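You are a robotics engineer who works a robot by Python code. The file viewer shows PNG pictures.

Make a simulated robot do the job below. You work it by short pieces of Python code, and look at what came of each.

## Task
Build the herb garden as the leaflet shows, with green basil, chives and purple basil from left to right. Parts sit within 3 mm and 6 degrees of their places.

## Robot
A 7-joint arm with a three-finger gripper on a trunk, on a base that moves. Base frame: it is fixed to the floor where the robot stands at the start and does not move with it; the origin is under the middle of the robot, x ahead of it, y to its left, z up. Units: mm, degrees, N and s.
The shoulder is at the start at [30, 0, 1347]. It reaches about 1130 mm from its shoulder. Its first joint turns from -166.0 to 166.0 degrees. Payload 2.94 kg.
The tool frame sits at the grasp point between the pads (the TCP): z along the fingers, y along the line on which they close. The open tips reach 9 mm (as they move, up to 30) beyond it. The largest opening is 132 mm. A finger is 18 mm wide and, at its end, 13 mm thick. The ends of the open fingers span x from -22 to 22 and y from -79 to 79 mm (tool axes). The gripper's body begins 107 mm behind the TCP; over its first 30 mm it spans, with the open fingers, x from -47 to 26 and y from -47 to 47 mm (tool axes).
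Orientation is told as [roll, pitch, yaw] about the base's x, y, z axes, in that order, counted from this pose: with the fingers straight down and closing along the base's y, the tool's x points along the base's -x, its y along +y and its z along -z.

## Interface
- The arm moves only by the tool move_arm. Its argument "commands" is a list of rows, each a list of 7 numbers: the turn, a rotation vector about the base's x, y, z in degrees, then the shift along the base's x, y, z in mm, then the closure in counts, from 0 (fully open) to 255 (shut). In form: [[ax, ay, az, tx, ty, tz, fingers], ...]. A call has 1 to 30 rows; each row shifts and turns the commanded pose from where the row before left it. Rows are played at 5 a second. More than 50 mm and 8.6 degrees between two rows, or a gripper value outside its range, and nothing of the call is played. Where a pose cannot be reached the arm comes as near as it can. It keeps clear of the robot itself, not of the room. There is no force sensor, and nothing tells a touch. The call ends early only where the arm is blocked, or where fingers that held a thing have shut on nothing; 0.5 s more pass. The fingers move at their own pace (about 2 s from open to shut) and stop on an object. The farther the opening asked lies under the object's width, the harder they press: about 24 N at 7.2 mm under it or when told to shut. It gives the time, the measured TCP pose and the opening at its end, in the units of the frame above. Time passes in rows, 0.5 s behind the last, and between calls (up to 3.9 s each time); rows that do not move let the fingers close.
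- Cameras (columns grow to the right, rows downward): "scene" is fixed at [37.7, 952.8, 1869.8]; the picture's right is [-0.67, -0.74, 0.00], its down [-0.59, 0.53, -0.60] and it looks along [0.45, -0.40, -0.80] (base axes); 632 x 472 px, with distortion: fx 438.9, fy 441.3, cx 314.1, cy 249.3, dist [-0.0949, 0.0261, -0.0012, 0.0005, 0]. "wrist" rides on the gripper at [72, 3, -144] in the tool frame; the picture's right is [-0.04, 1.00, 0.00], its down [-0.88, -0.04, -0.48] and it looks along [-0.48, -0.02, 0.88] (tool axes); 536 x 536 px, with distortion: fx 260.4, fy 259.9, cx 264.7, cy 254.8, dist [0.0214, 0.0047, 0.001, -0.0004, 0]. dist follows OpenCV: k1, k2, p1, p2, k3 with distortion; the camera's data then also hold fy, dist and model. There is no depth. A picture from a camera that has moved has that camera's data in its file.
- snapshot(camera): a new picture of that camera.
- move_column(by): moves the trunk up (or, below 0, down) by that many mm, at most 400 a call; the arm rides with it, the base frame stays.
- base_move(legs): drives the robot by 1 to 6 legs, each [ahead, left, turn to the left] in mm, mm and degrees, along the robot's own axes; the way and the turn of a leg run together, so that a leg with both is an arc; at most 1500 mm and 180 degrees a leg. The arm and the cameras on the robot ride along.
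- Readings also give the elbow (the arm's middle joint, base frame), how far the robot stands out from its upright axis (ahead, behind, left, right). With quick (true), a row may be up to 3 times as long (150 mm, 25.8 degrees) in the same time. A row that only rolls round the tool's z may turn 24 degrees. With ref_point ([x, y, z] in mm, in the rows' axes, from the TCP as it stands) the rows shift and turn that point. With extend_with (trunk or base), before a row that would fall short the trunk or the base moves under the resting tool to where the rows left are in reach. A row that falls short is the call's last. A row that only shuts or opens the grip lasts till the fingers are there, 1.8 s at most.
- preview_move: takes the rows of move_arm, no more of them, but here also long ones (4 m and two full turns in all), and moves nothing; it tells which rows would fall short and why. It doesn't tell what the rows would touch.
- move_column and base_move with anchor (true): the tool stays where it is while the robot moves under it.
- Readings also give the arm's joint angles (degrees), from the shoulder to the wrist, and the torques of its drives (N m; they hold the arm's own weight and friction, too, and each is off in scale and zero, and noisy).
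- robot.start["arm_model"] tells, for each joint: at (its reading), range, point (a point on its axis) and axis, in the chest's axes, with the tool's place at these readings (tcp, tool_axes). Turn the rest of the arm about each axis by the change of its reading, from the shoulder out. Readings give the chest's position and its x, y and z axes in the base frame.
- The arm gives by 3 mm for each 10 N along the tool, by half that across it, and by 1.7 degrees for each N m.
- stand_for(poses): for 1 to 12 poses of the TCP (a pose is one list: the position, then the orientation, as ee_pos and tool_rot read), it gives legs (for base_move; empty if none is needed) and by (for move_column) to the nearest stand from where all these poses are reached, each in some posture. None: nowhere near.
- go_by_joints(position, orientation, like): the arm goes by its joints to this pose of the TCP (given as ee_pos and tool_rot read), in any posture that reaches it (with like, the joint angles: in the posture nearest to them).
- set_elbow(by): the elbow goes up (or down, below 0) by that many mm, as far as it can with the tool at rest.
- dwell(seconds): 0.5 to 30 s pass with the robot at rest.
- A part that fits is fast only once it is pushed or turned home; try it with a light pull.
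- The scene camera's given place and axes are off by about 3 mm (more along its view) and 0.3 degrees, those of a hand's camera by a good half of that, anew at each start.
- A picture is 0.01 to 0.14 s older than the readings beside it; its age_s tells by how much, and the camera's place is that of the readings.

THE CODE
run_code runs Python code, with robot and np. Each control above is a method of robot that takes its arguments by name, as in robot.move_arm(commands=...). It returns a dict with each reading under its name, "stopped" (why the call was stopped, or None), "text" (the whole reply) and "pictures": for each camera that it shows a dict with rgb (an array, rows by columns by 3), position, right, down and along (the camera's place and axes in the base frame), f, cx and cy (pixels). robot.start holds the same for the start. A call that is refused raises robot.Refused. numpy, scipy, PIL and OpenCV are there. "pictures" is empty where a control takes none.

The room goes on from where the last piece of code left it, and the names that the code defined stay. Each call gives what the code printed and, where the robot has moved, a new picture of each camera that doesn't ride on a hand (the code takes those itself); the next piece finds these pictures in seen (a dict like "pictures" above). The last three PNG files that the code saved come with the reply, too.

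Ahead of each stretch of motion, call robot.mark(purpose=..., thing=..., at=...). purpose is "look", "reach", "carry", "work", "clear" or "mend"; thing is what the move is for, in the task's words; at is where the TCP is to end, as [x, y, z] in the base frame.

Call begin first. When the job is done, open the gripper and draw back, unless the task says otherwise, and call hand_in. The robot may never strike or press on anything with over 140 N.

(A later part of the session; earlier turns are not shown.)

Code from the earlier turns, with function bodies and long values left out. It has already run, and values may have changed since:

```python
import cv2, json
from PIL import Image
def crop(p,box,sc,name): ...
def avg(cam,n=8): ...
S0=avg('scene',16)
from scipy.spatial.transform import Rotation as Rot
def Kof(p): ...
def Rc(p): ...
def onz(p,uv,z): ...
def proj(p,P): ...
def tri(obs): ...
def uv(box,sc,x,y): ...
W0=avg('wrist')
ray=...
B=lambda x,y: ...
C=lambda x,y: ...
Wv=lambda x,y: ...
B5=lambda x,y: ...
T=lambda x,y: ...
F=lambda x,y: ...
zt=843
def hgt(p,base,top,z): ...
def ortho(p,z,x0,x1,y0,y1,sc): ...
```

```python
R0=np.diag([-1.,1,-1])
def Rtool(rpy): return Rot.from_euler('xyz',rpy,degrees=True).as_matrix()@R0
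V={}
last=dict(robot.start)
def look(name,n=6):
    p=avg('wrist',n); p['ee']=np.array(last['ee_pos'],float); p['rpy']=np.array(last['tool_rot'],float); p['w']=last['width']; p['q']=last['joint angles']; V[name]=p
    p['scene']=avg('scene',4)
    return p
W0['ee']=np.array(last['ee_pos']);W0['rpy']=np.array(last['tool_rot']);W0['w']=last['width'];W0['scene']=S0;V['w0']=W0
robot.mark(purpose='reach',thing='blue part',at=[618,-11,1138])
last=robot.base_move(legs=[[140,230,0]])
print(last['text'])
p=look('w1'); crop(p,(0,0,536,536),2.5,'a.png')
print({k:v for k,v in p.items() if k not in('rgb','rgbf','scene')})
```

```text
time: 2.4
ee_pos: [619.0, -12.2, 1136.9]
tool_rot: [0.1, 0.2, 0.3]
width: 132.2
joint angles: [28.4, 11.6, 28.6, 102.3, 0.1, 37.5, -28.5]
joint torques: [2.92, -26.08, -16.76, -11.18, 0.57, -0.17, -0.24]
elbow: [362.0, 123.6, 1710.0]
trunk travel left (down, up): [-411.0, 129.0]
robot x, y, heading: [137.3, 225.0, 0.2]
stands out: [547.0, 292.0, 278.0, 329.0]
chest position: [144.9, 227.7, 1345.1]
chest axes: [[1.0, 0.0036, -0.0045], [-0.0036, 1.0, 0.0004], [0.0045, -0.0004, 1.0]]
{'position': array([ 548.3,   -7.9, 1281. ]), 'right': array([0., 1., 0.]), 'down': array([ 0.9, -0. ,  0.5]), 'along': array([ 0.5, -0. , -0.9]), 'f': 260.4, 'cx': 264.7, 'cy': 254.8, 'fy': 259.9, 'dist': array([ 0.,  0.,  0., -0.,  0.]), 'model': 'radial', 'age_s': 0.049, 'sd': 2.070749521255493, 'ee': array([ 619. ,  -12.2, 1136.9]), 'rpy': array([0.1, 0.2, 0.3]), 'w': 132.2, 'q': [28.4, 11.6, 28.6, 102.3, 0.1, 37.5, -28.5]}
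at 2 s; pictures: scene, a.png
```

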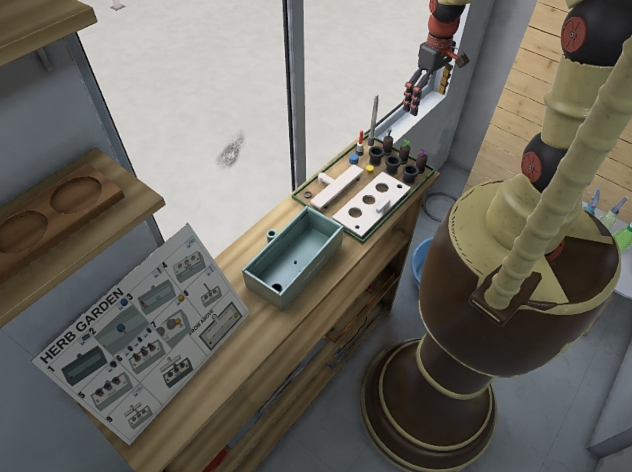

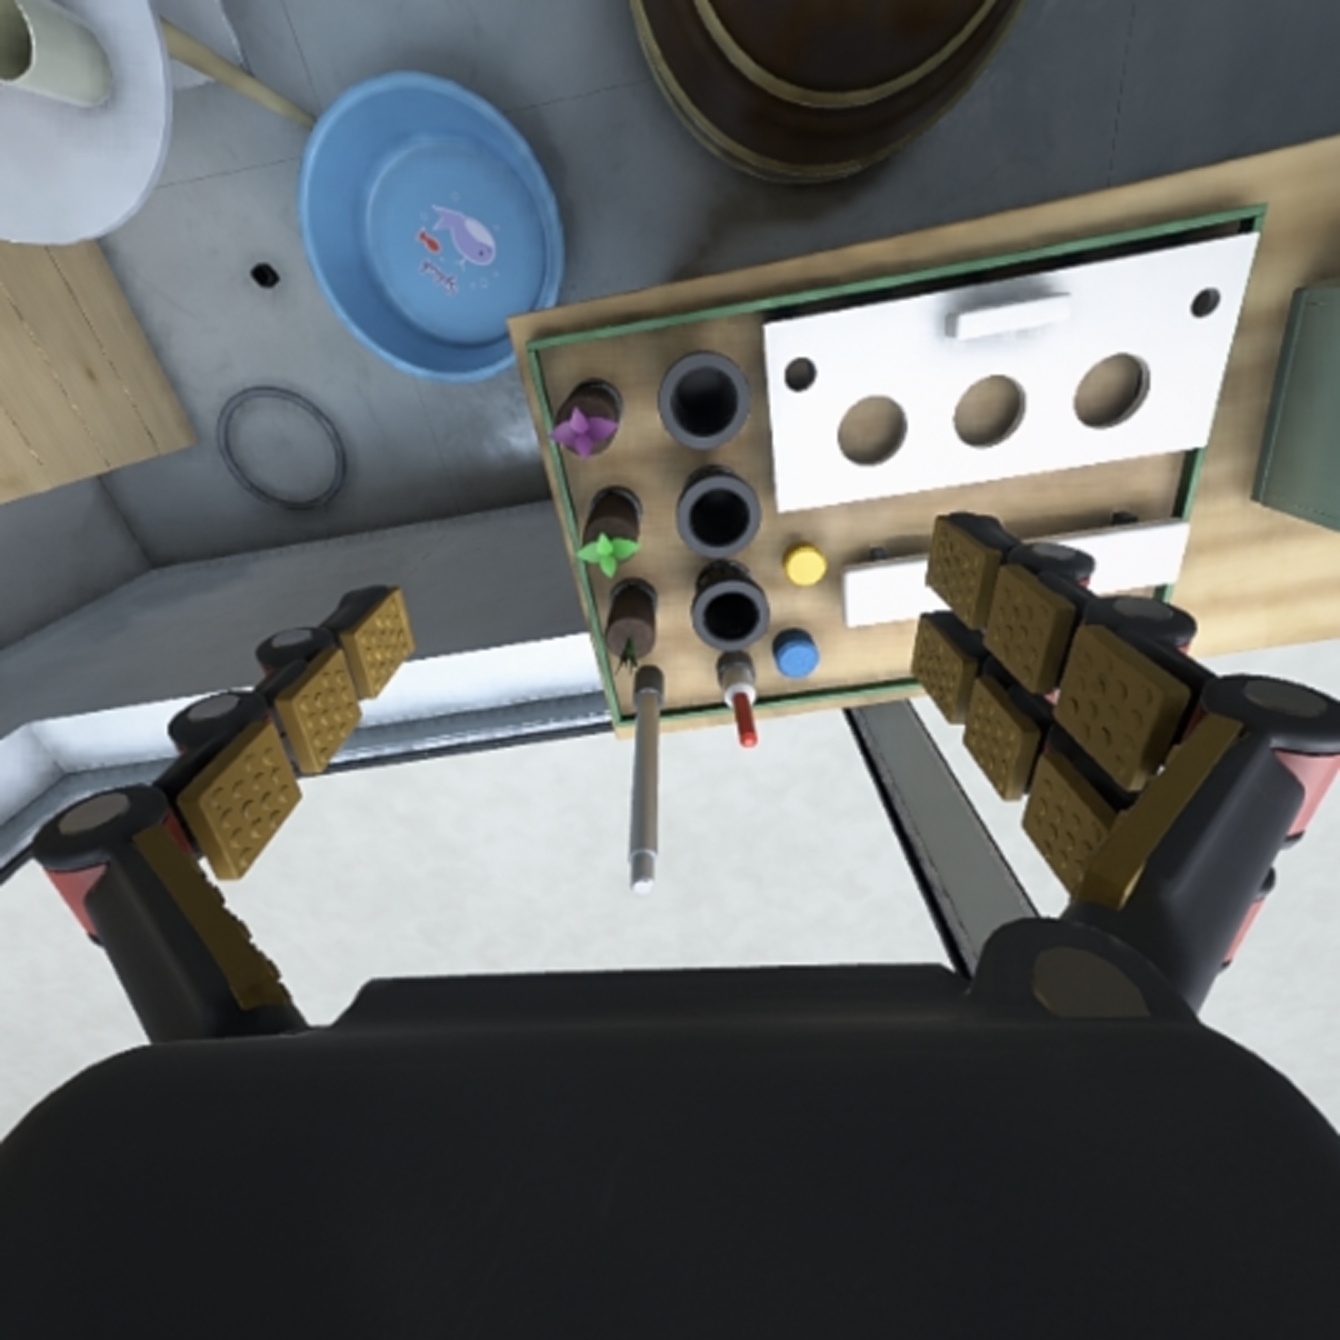

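```python
for k,p in V.items():
    Rt=Rtool(p['rpy']); print(k,Rt.T@(p['position']-p['ee']),np.round(Rot.from_matrix(Rt.T@Rc(p)).as_rotvec(degrees=True),3).tolist())
p=V['w1']; crop(p,(205,130,365,365),6,'a.png'); crop(p,(295,75,525,260),6,'b.png')
W1=lambda x,y:uv((0,0),2.5,x,y)
for n,s,w in [('posttop',B(468,75),W1(643,886)),('flotop',B(317,430),W1(748,741)),('blue',B(240,688),W1(797,658)),('yel',B(399,798),W1(804,565)),('pot1',B(468,632),W1(731,614)),('pot2',B(637,722),W1(719,514)),('pot3',B(812,818),W1(704,399)),('d1',C(424,603),W1(1205,446)),('d2',C(688,778),W1(1258,233)),('d3',C(1133,337),W1(765,324)),('d4',C(878,198),W1(779,512)),('l3',C(708,178),W1(843,571)),('l4',C(622,130),W1(846,626)),('l2',C(320,518),W1(1190,528)),('corner',B(1102,853),W1(508,317))]:
    print(n,tri([(S0,s),(p,w)]))
print(tri([(W0,Wv(902,460)),(p,W1(801,374))]),tri([(W0,Wv(689,414)),(p,W1(508,317))]),tri([(W0,Wv(1033,483)),(p,W1(990,411))]))
```

```text
w0 [  70.2    3.2 -142.9] [-21.947, -22.927, 90.396]
w1 [  71.2    4.9 -143.8] [-21.896, -22.961, 90.446]
posttop (array([ 827.9,  -29.2, 1043.3]), array([4., 4.]))
flotop (array([816.2,  38.4, 941.2]), array([5.9, 5.9]))
blue (array([799. ,  83.4, 866.3]), array([6.4, 6.4]))
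yel (array([723.7,  83.7, 869. ]), array([6.2, 6.2]))
pot1 (array([745.4,  31.5, 896.6]), array([6.1, 6.1]))
pot2 (array([675.9,  23.8, 899.6]), array([6.3, 6.3]))
pot3 (array([608.3,  15.4, 900.7]), array([5.4, 5.4]))
d1 (array([653.8, 324.5, 866.6]), array([4.1, 4.1]))
d2 (array([542.4, 311.1, 866.2]), array([3.8, 3.8]))
d3 (array([573.2,  51.6, 872.1]), array([4.8, 4.8]))
d4 (array([684.6,  64.9, 867.6]), array([4.7, 4.7]))
l3 (array([727.9, 109.5, 872.8]), array([6.4, 6.4]))
l4 (array([768.8, 114.9, 872.5]), array([5., 5.]))
l2 (array([703.3, 328.5, 872.2]), array([2.7, 2.7]))
corner (array([564.1, -97.3, 849. ]), array([4.3, 4.3]))
(array([597.3,  72.6, 864.8]), array([0.6, 0.6])) (array([ 560.3, -102.8,  831.6]), array([0.8, 0.8])) (array([623.3, 187.4, 866.6]), array([0.8, 0.8]))
at 2 s; pictures: a.png, b.png
```

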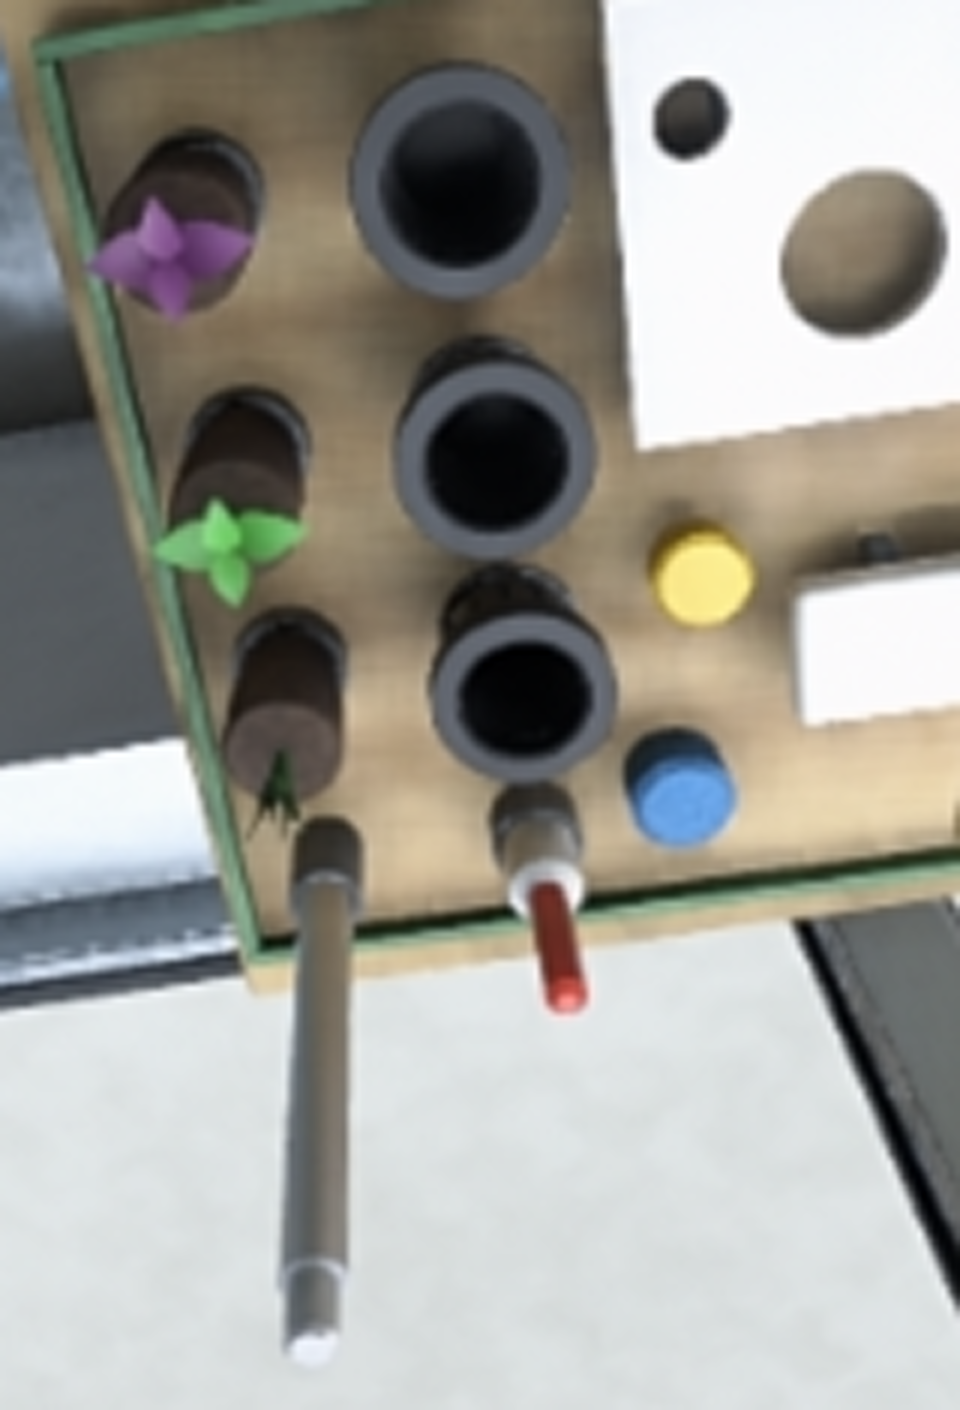

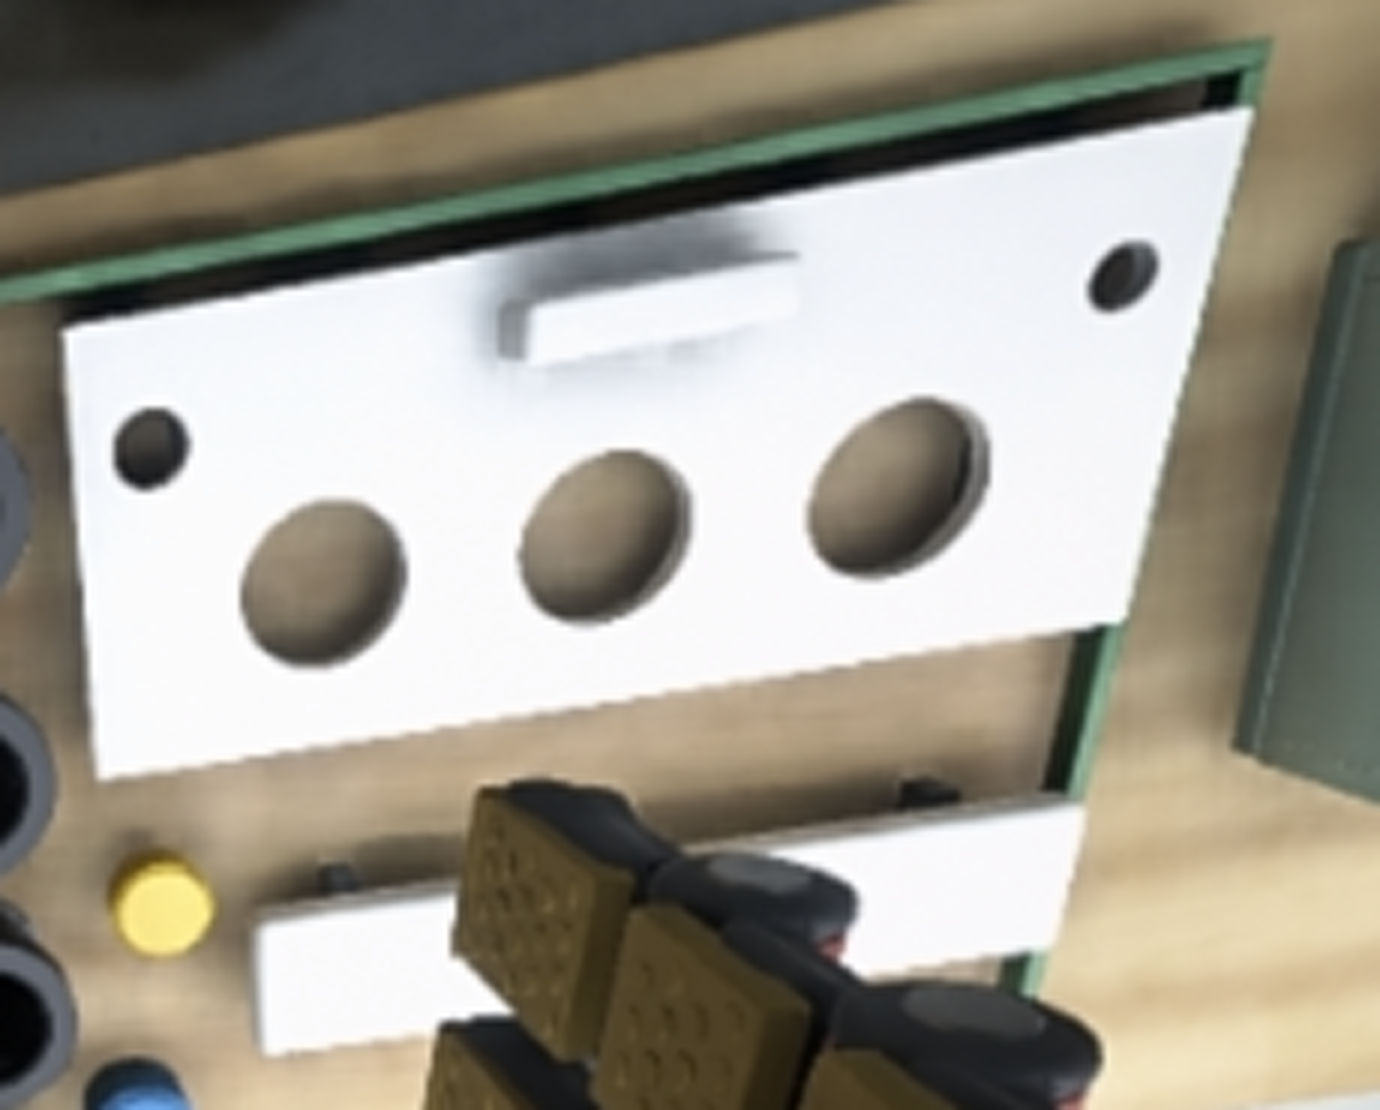

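```python
from scipy.ndimage import gaussian_filter1d, map_coordinates
CMD=dict(p=np.array(last['ee_pos'],float),R=Rot.from_euler('xyz',[0.05,0.1,0.2],degrees=True),g=0)
def cnt(w): return float(np.clip(255*(1-w/132.),0,255))
def plan(wps,rpy=None,g=None,v=42,acc=16,blend=25,rs=(0,1),gs=(0,1),wv=7.5):
    P=np.array([CMD['p']]+[np.array(w,float) for w in wps]); pts=[P[0]]
    for i in range(1,len(P)-1):
        a=P[i]-P[i-1];b=P[i+1]-P[i];la=np.linalg.norm(a);lb=np.linalg.norm(b)
        bl=blend[i-1] if hasattr(blend,'__len__') else blend
        ra=min(bl,la*.5);rb=min(bl,lb*.5);A=P[i]-a/la*ra;Bq=P[i]+b/lb*rb
        for t in np.linspace(0,1,15): pts.append((1-t)**2*A+2*t*(1-t)*P[i]+t*t*Bq)
    pts.append(P[-1]);pts=np.array(pts);s=np.r_[0,np.cumsum(np.linalg.norm(np.diff(pts,axis=0),axis=1))];Ln=max(s[-1],1e-6)
    R1=CMD['R'] if rpy is None else (rpy if isinstance(rpy,Rot) else Rot.from_euler('xyz',rpy,degrees=True))
    rv=(R1*CMD['R'].inv()).as_rotvec(degrees=True);ang=np.linalg.norm(rv)
    u=np.linspace(0,1,2001);um=(u[1:]+u[:-1])/2
    vel=np.minimum(v,np.sqrt(2*acc*Ln*np.minimum(um,1-um)))
    if ang>1e-3:
        vr=wv*Ln*(rs[1]-rs[0])/ang; dd=np.maximum(0,np.maximum(rs[0]-um,um-rs[1]))*Ln
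        vel=np.minimum(vel,np.sqrt(vr**2+2*acc*dd))
    t=np.r_[0,np.cumsum(Ln/2000/vel)];n=max(1,int(np.ceil(t[-1])))
    uu=np.interp(np.linspace(0,t[-1],n+1),t,u)
    Q=np.array([np.interp(uu*Ln,s,pts[:,k]) for k in range(3)]).T
    fr=np.clip((uu-rs[0])/(rs[1]-rs[0]),0,1);fg=np.clip((uu-gs[0])/(gs[1]-gs[0]),0,1)
    g1=CMD['g'] if g is None else g
    rows=[[*(rv*(fr[i+1]-fr[i])),*(Q[i+1]-Q[i]),round(CMD['g']+(g1-CMD['g'])*fg[i+1])] for i in range(n)]
    return [[float(x) for x in r] for r in rows],P[-1],R1,round(g1)
LOG=[]
def play(rows):
    global last
    for i in range(0,len(rows),30):
        last=robot.move_arm(commands=rows[i:i+30])
        if last['stopped']: print('STOPPED',last['text']);break
def report():
    e=np.array(last['ee_pos']);LOG.append((CMD['p'].copy(),CMD['R'],{k:v for k,v in last.items() if k!='pictures'}))
    print('t',last['time'],'cmd',CMD['p'],'ee-cmd',e-CMD['p'],'rot',last['tool_rot'],'w',last['width'],'g',CMD['g'],'tq',last['joint torques'])
def go(wps,rpy=None,g=None,**k):
    rows,p1,R1,g1=plan(wps,rpy,g,**k); play(rows); CMD.update(p=p1,R=R1,g=g1); report()
def grip(g):
    g=round(g);play([[0,0,0,0,0,0,g]]);CMD['g']=g;report()
robot.mark(purpose='reach',thing='blue part',at=[715,70,1045])
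go([[715,70,1045]],[0,0,-28],g=cnt(80))
print(last['text'])
p=look('w2'); crop(p,(0,0,536,420),2.8,'a.png')
```

```text
t 4.8 cmd [ 715.   70. 1045.] ee-cmd [-1.4  0.8  1.3] rot [0.0, 0.1, -28.0] w 79.8 g 100 tq [2.19, -30.05, -18.04, -10.91, 0.52, -0.12, -0.29]
time: 4.8
ee_pos: [713.6, 70.8, 1046.3]
tool_rot: [0.0, 0.1, -28.0]
width: 79.8
joint angles: [16.5, 25.0, 30.3, 91.8, 0.4, 32.6, 11.4]
joint torques: [2.19, -30.05, -18.04, -10.91, 0.52, -0.12, -0.29]
elbow: [460.3, 141.0, 1641.3]
joints allow a turn about the tool's z of: [160.0, -180.0]
trunk travel left (down, up): [-411.0, 129.0]
robot x, y, heading: [137.2, 224.8, 0.2]
stands out: [636.0, 292.0, 278.0, 270.0]
chest position: [146.1, 227.7, 1345.7]
chest axes: [[1.0, 0.0035, -0.0049], [-0.0035, 1.0, 0.0003], [0.0049, -0.0003, 1.0]]
at 5 s; pictures: scene, a.png
```

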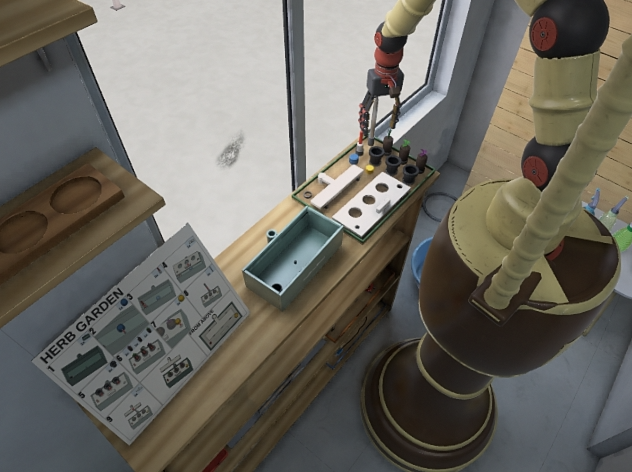

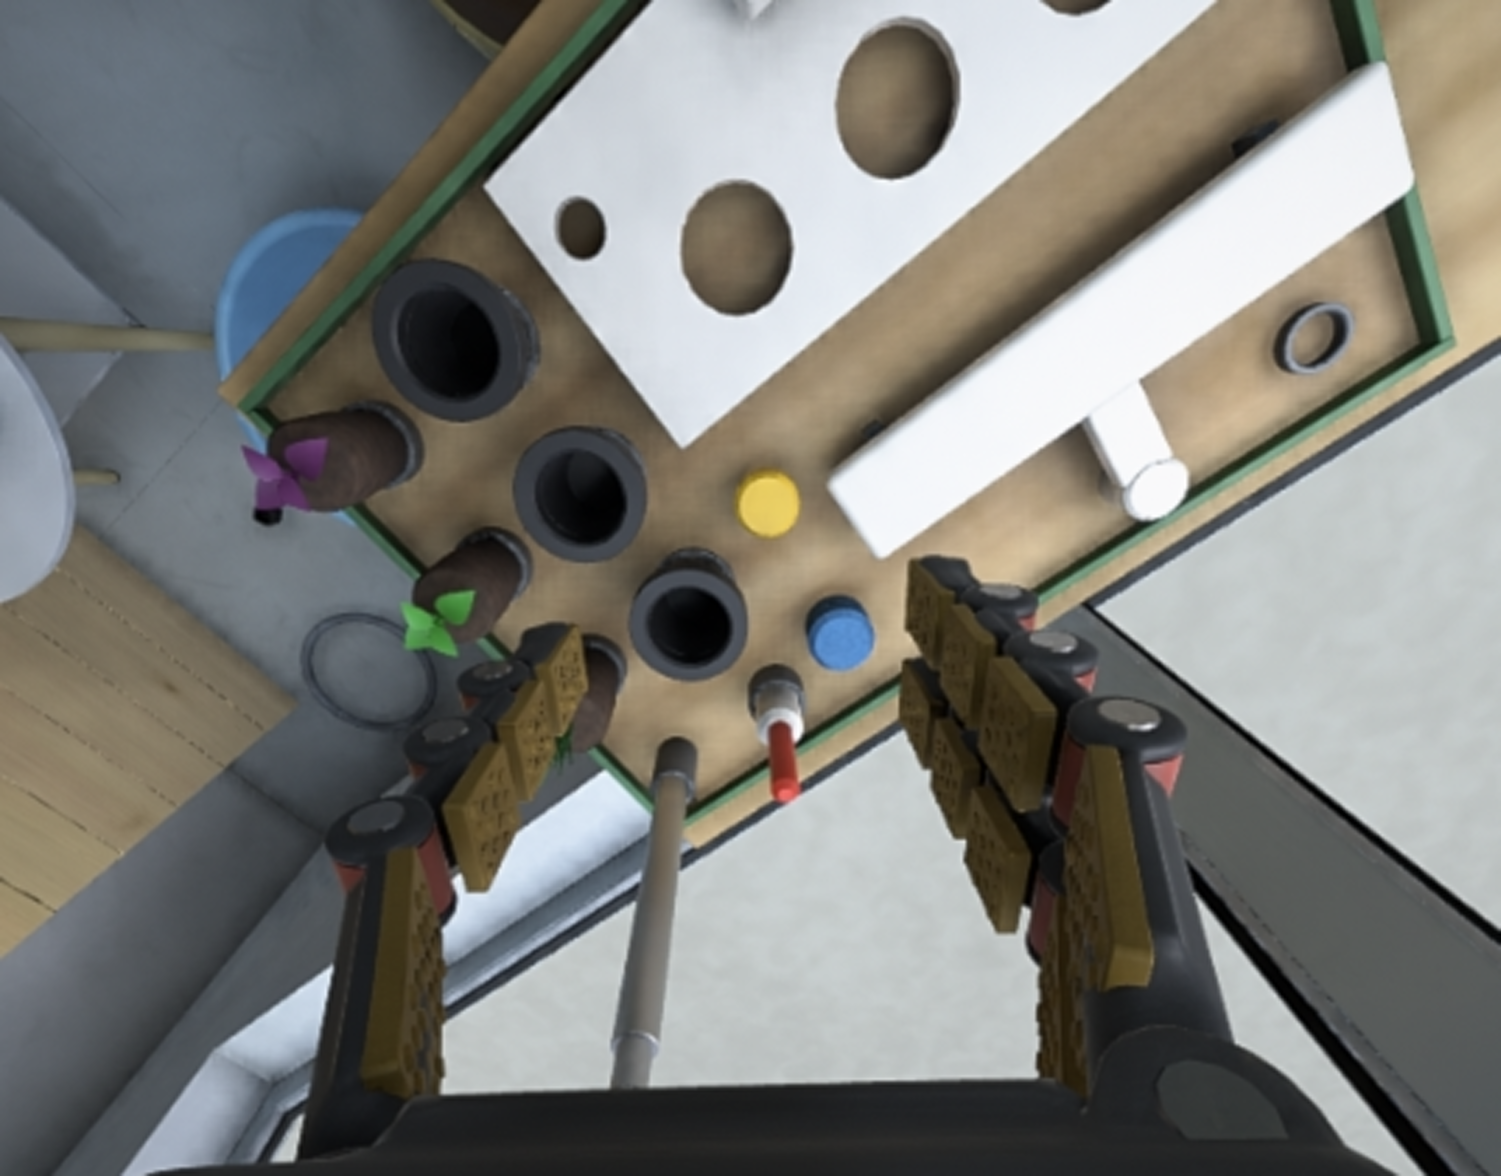

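```python
def nominal():
    ts=[];rs=[]
    for k,p in V.items():
        Rt=Rtool(p['rpy']); g=p.setdefault('given',dict(position=np.array(p['position']),R=Rc(p))); ts.append(Rt.T@(g['position']-p['ee'])); rs.append(Rt.T@g['R'])
    return np.array(ts),Rot.from_matrix(rs)
ts,rs=nominal(); print(ts, np.round(rs.as_rotvec(degrees=True),2).tolist())
tN=np.array([72,3,-144.]); RN=rs.mean().as_matrix()
HE=np.zeros(6); DV={}; SC=np.zeros(6); S0['given']=dict(position=np.array(S0['position']),R=Rc(S0))
rvm=lambda v:Rot.from_rotvec(v,degrees=True).as_matrix()
def toolpose0(p):
    if 'tp0' not in p:
        g=p.setdefault('given',dict(position=np.array(p['position']),R=Rc(p)))
        Ra=Rtool(p['rpy']);Rb=g['R']@RN.T; Rm=Rot.from_matrix([Ra,Rb]).mean().as_matrix()
        p['tp0']=((p['ee']+g['position']-Rb@tN)/2,Rm)
    return p['tp0']
def toolpose(k,dv=None):
    t,Rm=toolpose0(V[k]); d=DV.get(k,np.zeros(6)) if dv is None else dv
    return t+d[:3],rvm(d[3:])@Rm
def campose(k,he=None,dv=None):
    if k=='S':
        d=SC if dv is None else dv; return S0['given']['position']+d[:3],rvm(d[3:])@S0['given']['R']
    he=HE if he is None else he; t,Rm=toolpose(k,dv); return t+Rm@(tN+he[:3]),Rm@rvm(he[3:])@RN
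def setcam(p,o,Rm): p['position']=o;p['right'],p['down'],p['along']=Rm.T; return p
def view(k): return S0 if k=='S' else V[k]
def upd():
    for k in list(V)+['S']: setcam(view(k),*campose(k))
    for k in V:
        if V[k]['scene'] is not S0: setcam(V[k]['scene'],*campose('S'))
def toolcam(k):
    # the camera in a frame that rides on the tool, with the axes of the base at zero turn
    return setcam(dict(V[k]),R0@(tN+HE[:3]),R0@rvm(HE[3:])@RN)
def undist(p,U):
    U=np.atleast_2d(U);x0=(U[:,0]-p['cx'])/p['f'];y0=(U[:,1]-p['cy'])/p['fy'];x,y=x0,y0;k1,k2,p1,p2,k3=p['dist']
    for _ in range(20):
        r2=x*x+y*y;g=1+k1*r2+k2*r2**2
        x,y=(x0-2*p1*x*y-p2*(r2+2*x*x))/g,(y0-p1*(r2+2*y*y)-2*p2*x*y)/g
    return np.c_[x,y,np.ones_like(x)]
# features: cyl/hole v=[x,y,ztop,h,r]; box/boxhole v=[x,y,ztop,h,a,b,yaw]
def sdist(ty,v,o,D):
    s=D[:,:2]/D[:,2:3]; A=o[:2]+s*(v[2]-o[2])-v[:2]; E=-s*v[3]
    if ty=='cyl':
        t=np.clip(-(A*E).sum(1)/((E*E).sum(1)+1e-12),0,1); return np.linalg.norm(A+E*t[:,None],axis=1)-v[4]
    if ty=='hole': return np.maximum(np.linalg.norm(A,axis=1),np.linalg.norm(A+E,axis=1))-v[4]
    c,sn=np.cos(np.radians(v[6])),np.sin(np.radians(v[6]));M=np.array([[c,-sn],[sn,c]])
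    f=[np.max(np.abs((A+E*t)@M)-v[4:6],axis=1) for t in (0,.25,.5,.75,1)]
    return np.min(f,0) if ty=='box' else np.max(f,0)
def outline(ty,v,n=48):
    if ty in('cyl','hole'):
        a=np.linspace(0,2*np.pi,n,endpoint=False);N=np.c_[np.cos(a),np.sin(a)];P=N*v[4]
    else:
        P=[];N=[]
        for sg in(1,-1):
            for t in np.arange(-v[5]+4,v[5]-3,4):P.append([sg*v[4],t]);N.append([sg,0])
            for t in np.arange(-v[4]+4,v[4]-3,3):P.append([t,sg*v[5]]);N.append([0,sg])
        c,sn=np.cos(np.radians(v[6])),np.sin(np.radians(v[6]));M=np.array([[c,-sn],[sn,c]]);P=np.array(P)@M.T;N=np.array(N)@M.T
    return np.c_[P+v[:2],np.full(len(P),v[2])],np.c_[N,np.zeros(len(P))]
def silh(p,ty,v):
    v=np.array(v,float);P,N=outline(ty,v);o=p['position']
    if v[3]>0:
        P=np.r_[P,P-[0,0,v[3]]];N=np.r_[N,N]
        if ty=='cyl':
            d=o[:2]-v[:2];Ld=np.linalg.norm(d)
            if Ld>v[4]*1.5:
                for sg in(1,-1):
                    a=np.arctan2(d[1],d[0])+sg*np.arccos(v[4]/Ld);n=np.array([np.cos(a),np.sin(a),0])
                    for z in np.arange(2,v[3]-1,3):P=np.r_[P,[[v[0],v[1],v[2]-z]+n*v[4]]];N=np.r_[N,[n]]
        m=np.abs(sdist(ty,v,o,P-o))<.02;P=P[m];N=N[m]
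    m=((P-o)@p['along'])>.55*np.linalg.norm(P-o,axis=1);P=P[m];N=N[m]
    if not len(P): return np.zeros((0,2)),np.zeros((0,2)),np.zeros(0),P
    U=proj(p,P);Rm=Rc(p)
    f=lambda U:sdist(ty,v,o,undist(p,U)@Rm.T)
    G=np.c_[f(U+[.1,0])-f(U-[.1,0]),f(U+[0,.1])-f(U-[0,.1])]/.2;gn=np.linalg.norm(G,axis=1)+1e-9
    return U,G/gn[:,None],gn,P
def edges(p,ty,v,rng=2.5,thr=5,shift=0,sel=None):
    U,Nn,gn,P=silh(p,ty,v);im=p['rgbf'];h,w=im.shape[:2]
    m=(U[:,0]>4)&(U[:,0]<w-5)&(U[:,1]>4)&(U[:,1]<h-5)
    if 'mask' in p: m&=~p['mask'][np.clip(U[:,1].round().astype(int),0,h-1),np.clip(U[:,0].round().astype(int),0,w-1)]
    if sel is not None: m&=sel(U,P)
    U,Nn,gn=U[m],Nn[m],gn[m]
    if len(U)<4:return np.zeros((0,2)),np.zeros(0)
    def samp(Q): return np.stack([map_coordinates(im[...,c],[Q[...,1],Q[...,0]],order=1,mode='nearest') for c in range(3)],-1)
    if shift:
        g=np.arange(-shift,shift+.1,.5);O=np.array([[a,b] for a in g for b in g]);Q=U[None]+O[:,None]
        sc=np.sqrt(np.linalg.norm(samp(Q+Nn*.8)-samp(Q-Nn*.8),axis=-1)).mean(1);U=U+O[sc.argmax()]
    t=np.arange(-rng-1.5,rng+1.51,.1);pr=samp(U[:,None]+Nn[:,None]*t[None,:,None])
    g=np.linalg.norm(gaussian_filter1d(pr,5,axis=1,order=1),axis=-1)[:,15:-15]*10;t=t[15:-15]
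    i=g.argmax(1);ok=(i>0)&(i<len(t)-1)&(g.max(1)>thr)
    return (U+Nn*t[i][:,None])[ok],gn[ok]
FT={};OB={}
def feat(n,ty,v,sd=None): 
    v=np.array(v,float);FT[n]=dict(ty=ty,v=v.copy(),v0=v.copy(),sd=np.array(sd if sd is not None else [50,50,50,1 if v[3]>0 else 1e-3,5,5,5][:len(v)],float))
def obs(k,n,**kw):
    U,gn=edges(view(k),FT[n]['ty'],FT[n]['v'],**kw)
    if len(U)>5: OB[k,n]=(U,undist(view(k),U),gn)
    else: OB.pop((k,n),None)
def show(k,name,box=(0,0,536,420),sc=2.8,names=None,extra=[],gamma=1,pts=True):
    p=view(k) if isinstance(k,str) else k;x0,y0,x1,y1=box
    o=cv2.resize(np.ascontiguousarray((255*(np.clip(p['rgbf'],0,255)/255)**gamma).astype(np.uint8)[y0:y1,x0:x1]),None,fx=sc,fy=sc,interpolation=cv2.INTER_CUBIC)
    def dots(U,c,r=1):
        for u in U:
            if np.all(np.abs(u)<3000):cv2.circle(o,(int(round((u[0]-x0+.5)*sc-.5)),int(round((u[1]-y0+.5)*sc-.5))),r,c,-1)
    for n in (FT if names is None else names):
        dots(silh(p,FT[n]['ty'],FT[n]['v'])[0],(0,255,255))
        if pts and isinstance(k,str) and (k,n) in OB:dots(OB[k,n][0],(255,0,0))
    for U,c in extra:dots(U,c)
    Image.fromarray(o).save(name)
from scipy.sparse import lil_matrix
def ba(verbose=True,sp=.6,sr=.08):
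    global HE,SC
    ks=sorted({k for k,n in OB});ns=sorted({n for k,n in OB});ix={};x=[HE];c=6
    for k in ks: ix['v',k]=slice(c,c+6);c+=6;x.append(SC if k=='S' else DV.get(k,np.zeros(6)))
    for n in ns: m=len(FT[n]['v']);ix['f',n]=slice(c,c+m);c+=m;x.append(FT[n]['v'])
    x=np.concatenate(x);x0=np.zeros(c);sd=np.zeros(c);sd[:6]=[2,2,2.5,.2,.2,.2]
    for k in ks: sd[ix['v',k]]=[4,4,4,.3,.3,.3] if k=='S' else np.array([sp]*3+[sr]*3)*(3 if k=='w0' else 1)
    for n in ns: sd[ix['f',n]]=FT[n]['sd'];x0[ix['f',n]]=FT[n]['v0']
    for it in range(12):
        Hs=np.diag(1/sd**2);b=(x-x0)/sd**2;rms={};cp={}
        for k in ks:
            y=np.r_[x[:6],x[ix['v',k]]];cp[k]=[campose(k,y[:6],y[6:])]
            for j in range(12): z=y.copy();z[j]+=1e-3;cp[k].append(campose(k,z[:6],z[6:]))
        for (k,n),(U,Dn,gn) in OB.items():
            v=x[ix['f',n]];ty=FT[n]['ty'];f=lambda c_,v:sdist(ty,v,c_[0],Dn@c_[1].T)/gn
            r=f(cp[k][0],v);J=[(f(c_,v)-r)/1e-3 for c_ in cp[k][1:]]+[(f(cp[k][0],v+e*1e-3)-r)/1e-3 for e in np.eye(len(v))]
            J=np.array(J).T;id_=np.r_[0:6,ix['v',k],ix['f',n]];cs=max(.3,3*.6**it)
            w=1/(1+(r/cs)**2)/.25**2*min(1,12/len(r))*(2 if 'box' in ty else 1)
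            Hs[np.ix_(id_,id_)]+=J.T@(J*w[:,None]);b[id_]+=J.T@(r*w);rms[k,n]=np.median(np.abs(r))
        if 'extra_he' in globals():
            r=extra_he(x[:6]);J=np.array([(extra_he(x[:6]+e*1e-3)-r)/1e-3 for e in np.eye(6)]).T;Hs[:6,:6]+=J.T@J;b[:6]+=J.T@r
        x=x-np.linalg.solve(Hs,b)
    se=np.sqrt(np.diag(np.linalg.inv(Hs)));HE=x[:6]
    for k in ks:
        if k=='S':SC=x[ix['v',k]]
        else:DV[k]=x[ix['v',k]]
    for n in ns:FT[n]['v']=x[ix['f',n]];FT[n]['se']=se[ix['f',n]]
    upd()
    r2=lambda a:np.round(a,2).tolist()
    if verbose:
        print('HE',r2(HE),r2(se[:6]))
        for k in ks:
            if verbose is True or k in verbose: print(k,r2(x[ix['v',k]]))
        for n in ns:
            if verbose is True or n in verbose: print(n,r2(FT[n]['v']),'se',FT[n]['se'][:3],{k:round(float(r),2) for (k,m),r in rms.items() if m==n})
upd()
W2=lambda x,y:uv((0,0),2.8,x,y)
init={}
for n,a,b in [('blue',(797,658),(841,639)),('yel',(804,565),(769,505)),('pot1',(731,614),(689,624)),('pot2',(719,514),(580,495)),('pot3',(704,399),(449,341)),('fill',(801,374),(581,228)),('hR',(873,430),(737,247)),('hM',(990,411),(898,97)),('flotop',(748,741),(787,791)),('d3',(765,324),(484,186)),('d4',(779,512),(684,449)),('l3',(843,571),(829,485)),('l4',(846,626),(881,559)),('l2',(1190,528),(1385,62)),('corner',(508,317),(218,393))]:
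    init[n]=tri([(V['w1'],W1(*a)),(V['w2'],W2(*b))]);print(n,init[n])
```

```text
[[  70.2    3.2 -142.9]
 [  71.2    4.9 -143.8]
 [  71.7    3.9 -144.4]] [[-21.95, -22.93, 90.4], [-21.9, -22.96, 90.45], [-22.09, -22.82, 90.46]]
blue (array([791. ,  80.9, 867.5]), array([0.3, 0.3]))
yel (array([719.6,  82.1, 863.5]), array([0.4, 0.4]))
pot1 (array([739.9,  29.6, 894. ]), array([0.2, 0.2]))
pot2 (array([671.9,  21.4, 892.5]), array([0.5, 0.5]))
pot3 (array([604.5,  12.9, 891.5]), array([0.2, 0.2]))
fill (array([596.7,  71.9, 865.6]), array([0.4, 0.4]))
hR (array([630.8, 118.5, 864.9]), array([0.3, 0.3]))
hM (array([622.5, 187.9, 865.3]), array([0., 0.]))
flotop (array([809. ,  37. , 940.6]), array([0., 0.]))
d3 (array([569.2,  49.4, 865.9]), array([0.5, 0.5]))
d4 (array([680.6,  62.8, 865.6]), array([0.5, 0.5]))
l3 (array([725.1, 108.9, 864. ]), array([0.7, 0.7]))
l4 (array([765.1, 113.9, 868.6]), array([0.1, 0.1]))
l2 (array([696.5, 317.8, 882.4]), array([0.3, 0.3]))
corner (array([ 561.3, -102.9,  839.5]), array([1.1, 1.1]))
at 5 s; pictures: none, as the robot has not moved
```

```python
feat('blue','cyl',[791,81,867,12,14.5],[50,50,50,5,5]);feat('yel','cyl',[719.6,82,864,7,13],[50,50,50,3,5])
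feat('pot1','cyl',[740,29.6,893,4,25]);feat('pot2','cyl',[672,21.4,893,4,25]);feat('pot3','cyl',[604.5,13,893,4,25])
feat('fill','hole',[596.7,72,865.5,4,8.5]);feat('hR','hole',[630.8,118.5,865.5,4,19.5]);feat('hM','hole',[622.5,188,865.5,4,19.5]);feat('hL','hole',[614.2,257.4,865.5,4,19.5])
feat('hF','hole',[*onz(V['w1'],W1(1206,302),865.5),4,7])
feat('lid','box',[609.3,186.3,865.5,4,56,131,6.9])
feat('fbody','cyl',[809,36.5,889,30,10.5],[50,50,50,.1,5]);feat('frod','cyl',[809,37,941,45,5],[50,50,50,.1,5])
def mkmask(k,polys,sc):
    m=np.zeros((536,536),np.uint8);m[384:]=1
    for q in polys:cv2.fillPoly(m,[np.int32(np.array(q)/sc)],1)
    V[k]['mask']=cv2.dilate(m,np.ones((5,5),np.uint8))>0
op=[[(405,580),(420,660),(300,810),(300,1030),(20,1030),(30,830),(340,590)],[(935,510),(1000,510),(1200,600),(1340,690),(1340,1000),(1080,920),(905,680)]]
mkmask('w0',op,2.5);mkmask('w1',op,2.5)
mkmask('w2',[[(585,620),(590,690),(490,890),(450,1100),(300,1100),(330,820),(460,660),(530,620)],[(905,555),(970,555),(1190,720),(1240,1100),(1030,1100),(895,730)]],2.8)
lidn=['fill','hR','hM','hL','hF','lid']
for it in range(2):
    for k in('w1','w2'):
        for n in FT:
            if n in('fbody','frod'):continue
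            obs(k,n,shift=2 if it==0 else 0,rng=2.5 if it==0 else 1.5)
    for n in lidn: obs('w0',n,shift=2 if it==0 else 0,rng=2)
    ba(it==1)
show('w2','a.png');show('w1','b.png',(200,70,536,370),4.5)
```

```text
HE [-0.52, -0.74, 0.21, 0.07, -0.02, -0.02] [1.71, 1.56, 2.47, 0.13, 0.14, 0.17]
w0 [-1.21, -0.48, 0.16, 0.1, 0.07, -0.1]
w1 [0.3, 0.12, -0.48, 0.0, -0.0, -0.02]
w2 [-0.17, -0.05, 0.45, -0.02, 0.0, 0.03]
blue [790.86, 79.3, 869.2, 19.14, 15.8] se [1.7 1.7 3.3] {'w1': 0.08, 'w2': 0.08}
fill [597.08, 69.85, 869.55, 3.75, 9.53] se [1.7 1.8 3.2] {'w1': 0.1, 'w2': 0.09}
hF [570.8, 291.43, 867.88, 2.45, 7.67] se [ 3.  29.  39.9] {'w1': 0.19}
hL [607.5, 223.45, 915.0, 5.24, 18.38] se [ 5.9 22.  34.6] {'w1': 0.18}
hM [623.28, 185.09, 868.06, 1.26, 21.19] se [1.8 2.1 3.1] {'w1': 0.14, 'w2': 0.14, 'w0': 0.2}
hR [631.59, 115.97, 868.98, 3.01, 21.01] se [1.7 1.9 3.2] {'w1': 0.18, 'w2': 0.09}
lid [609.56, 183.08, 868.37, 2.96, 55.8, 130.04, 6.81] se [1.8 2.2 3.2] {'w1': 0.1, 'w2': 0.07, 'w0': 0.19}
pot1 [740.14, 28.05, 899.48, 2.77, 25.2] se [1.5 1.6 3.2] {'w1': 0.15, 'w2': 0.15}
pot2 [672.79, 19.75, 896.08, 4.8, 26.22] se [1.6 1.6 3.1] {'w1': 0.16, 'w2': 0.17}
pot3 [605.57, 11.36, 896.36, 4.04, 25.96] se [1.7 1.6 3.1] {'w1': 0.23, 'w2': 0.11}
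yel [718.71, 80.97, 871.18, 2.76, 12.51] se [1.6 1.7 3.3] {'w1': 0.12, 'w2': 0.19}
at 5 s; pictures: a.png, b.png
```

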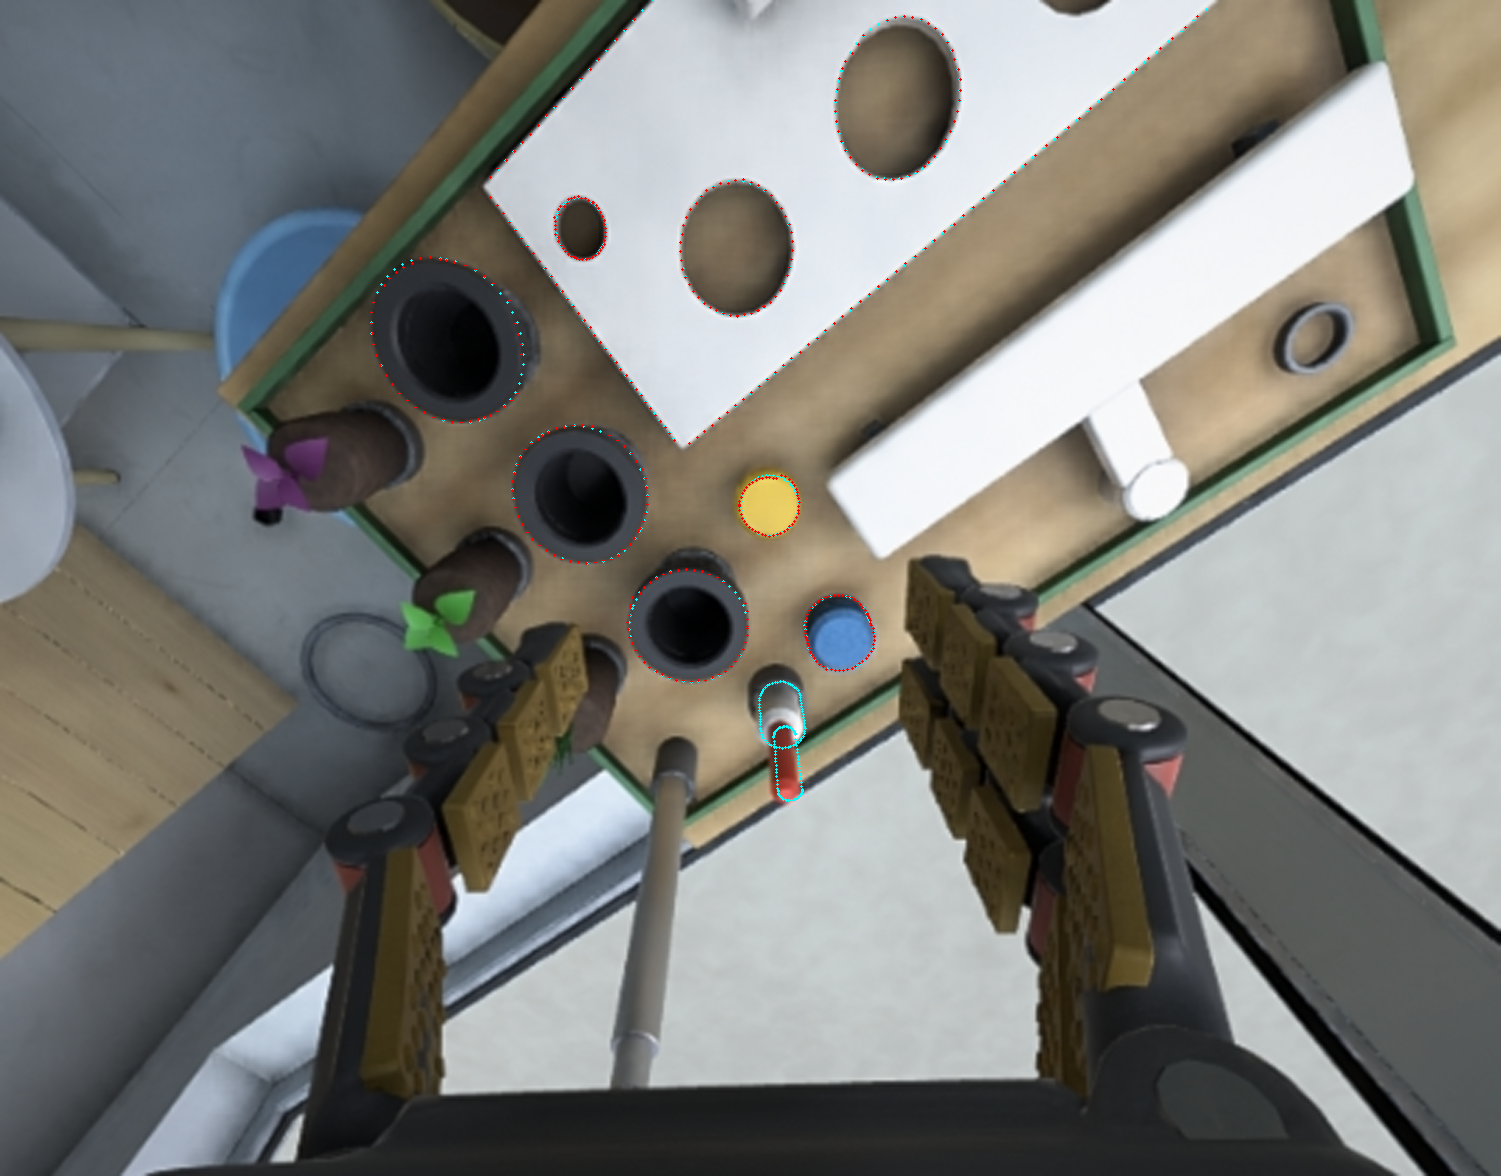

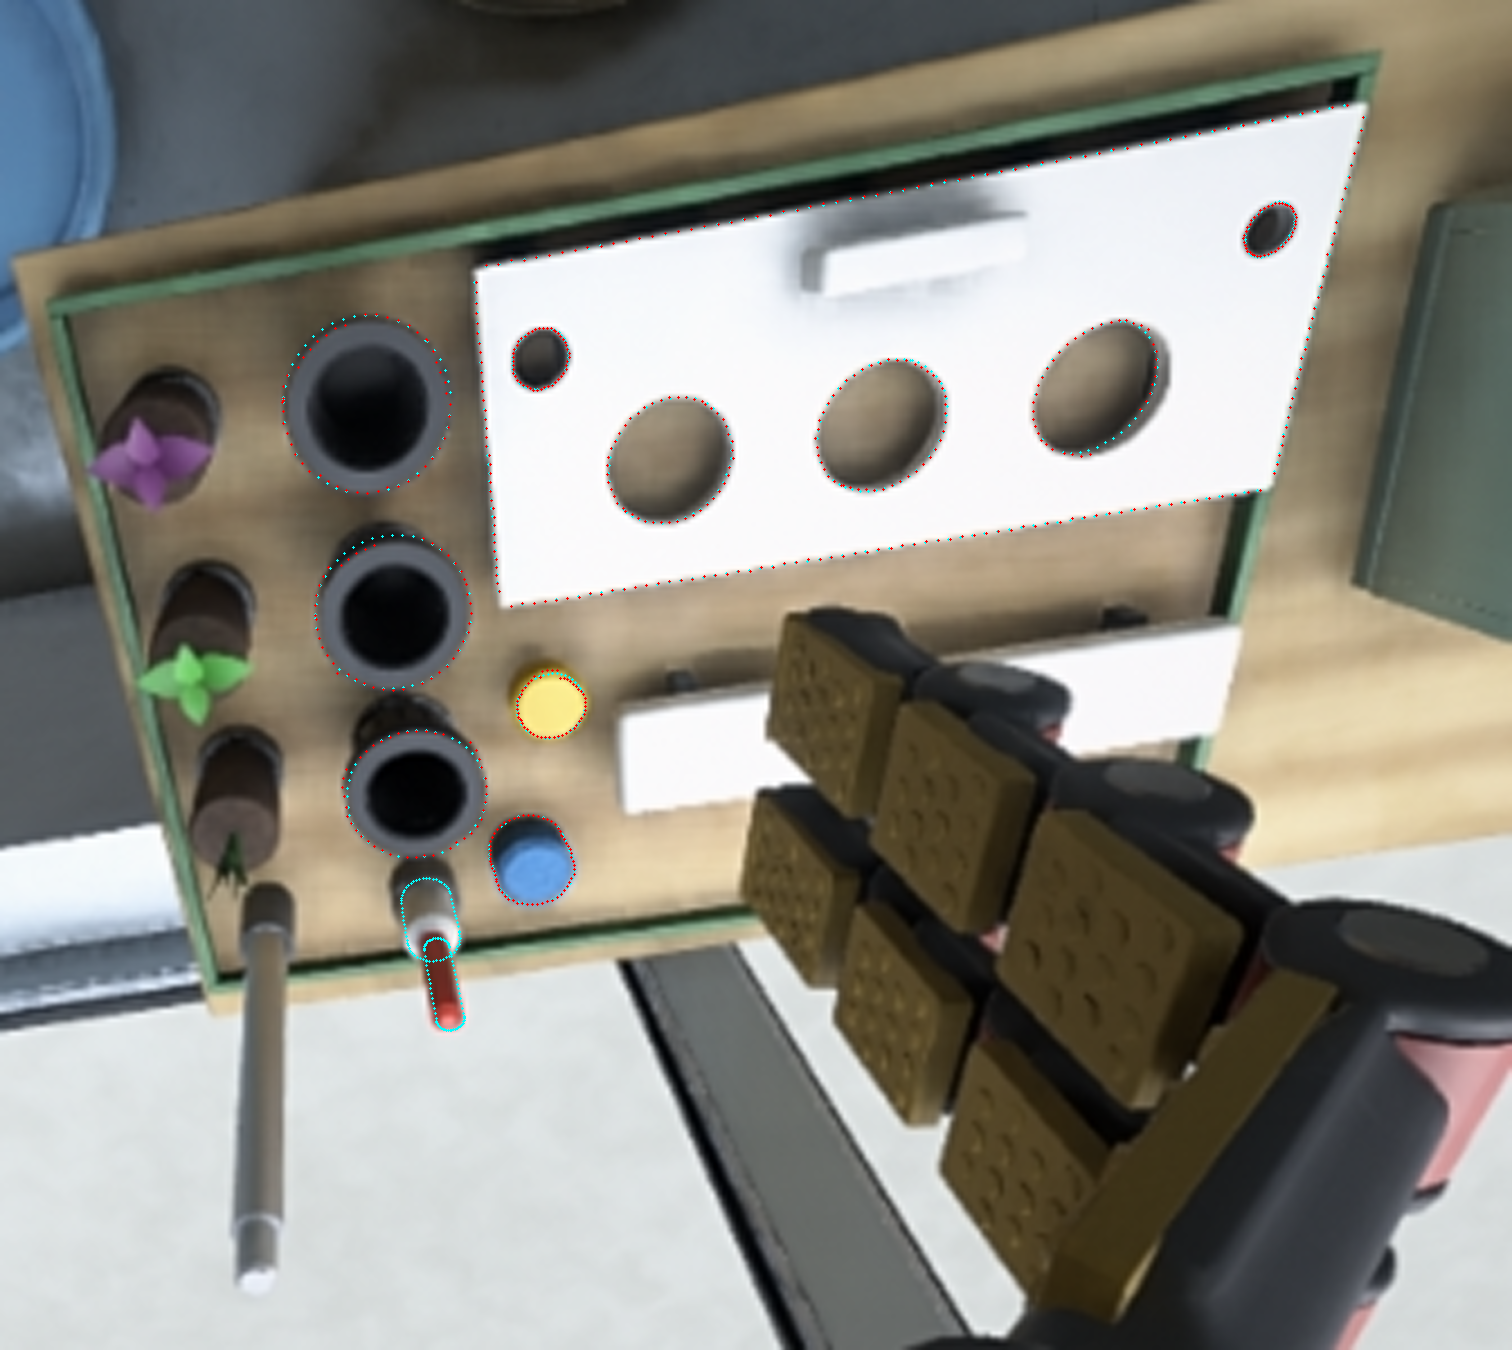

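```python
robot.mark(purpose='reach',thing='blue part',at=[791,80,930])
go([[791,80,1000],[791,80,930]],[0,0,-58],g=cnt(48),rs=(0,.55),gs=(0,.45),blend=35,v=35)
p=look('w3'); upd(); show('w3','a.png',names=['blue'])
def ony(p,u,y):
    o,d=ray(p,u);return o+d*(y-o[1])/d[1]
tc=toolcam('w1')
for u,y in [((402,588),-66),((414,648),-66),((937,518),66),((926,582),66),((920,614),66),((912,668),66)]:print(ony(tc,W1(*u),y))
for u,y in [((579,626),-40),((587,682),-40),((910,561),40),((906,626),40),((903,662),40),((900,722),40)]:print(ony(tc,W2(*u),y))
crop(p,(180,170,380,370),7,'b.png')
```

```text
t 6.9 cmd [791.  80. 930.] ee-cmd [-0.9  1.5  2.3] rot [-0.1, 0.1, -57.8] w 48.3 g 162 tq [0.98, -35.13, -18.39, -10.52, 0.24, -0.04, -0.18]
[ -7.2 -66.   -6.2]
[  9.  -66.   -4.3]
[-19.1  66.   -8.2]
[-2.2 66.  -8.4]
[ 7.1 66.  -8.9]
[23.3 66.  -8.5]
[ -8.  -40.  -21.4]
[  6.6 -40.  -20.4]
[-18.9  40.  -26.8]
[ -2.6  40.  -26.3]
[  7.6  40.  -26.9]
[ 24.5  40.  -25.7]
at 7 s; pictures: scene, a.png, b.png
```

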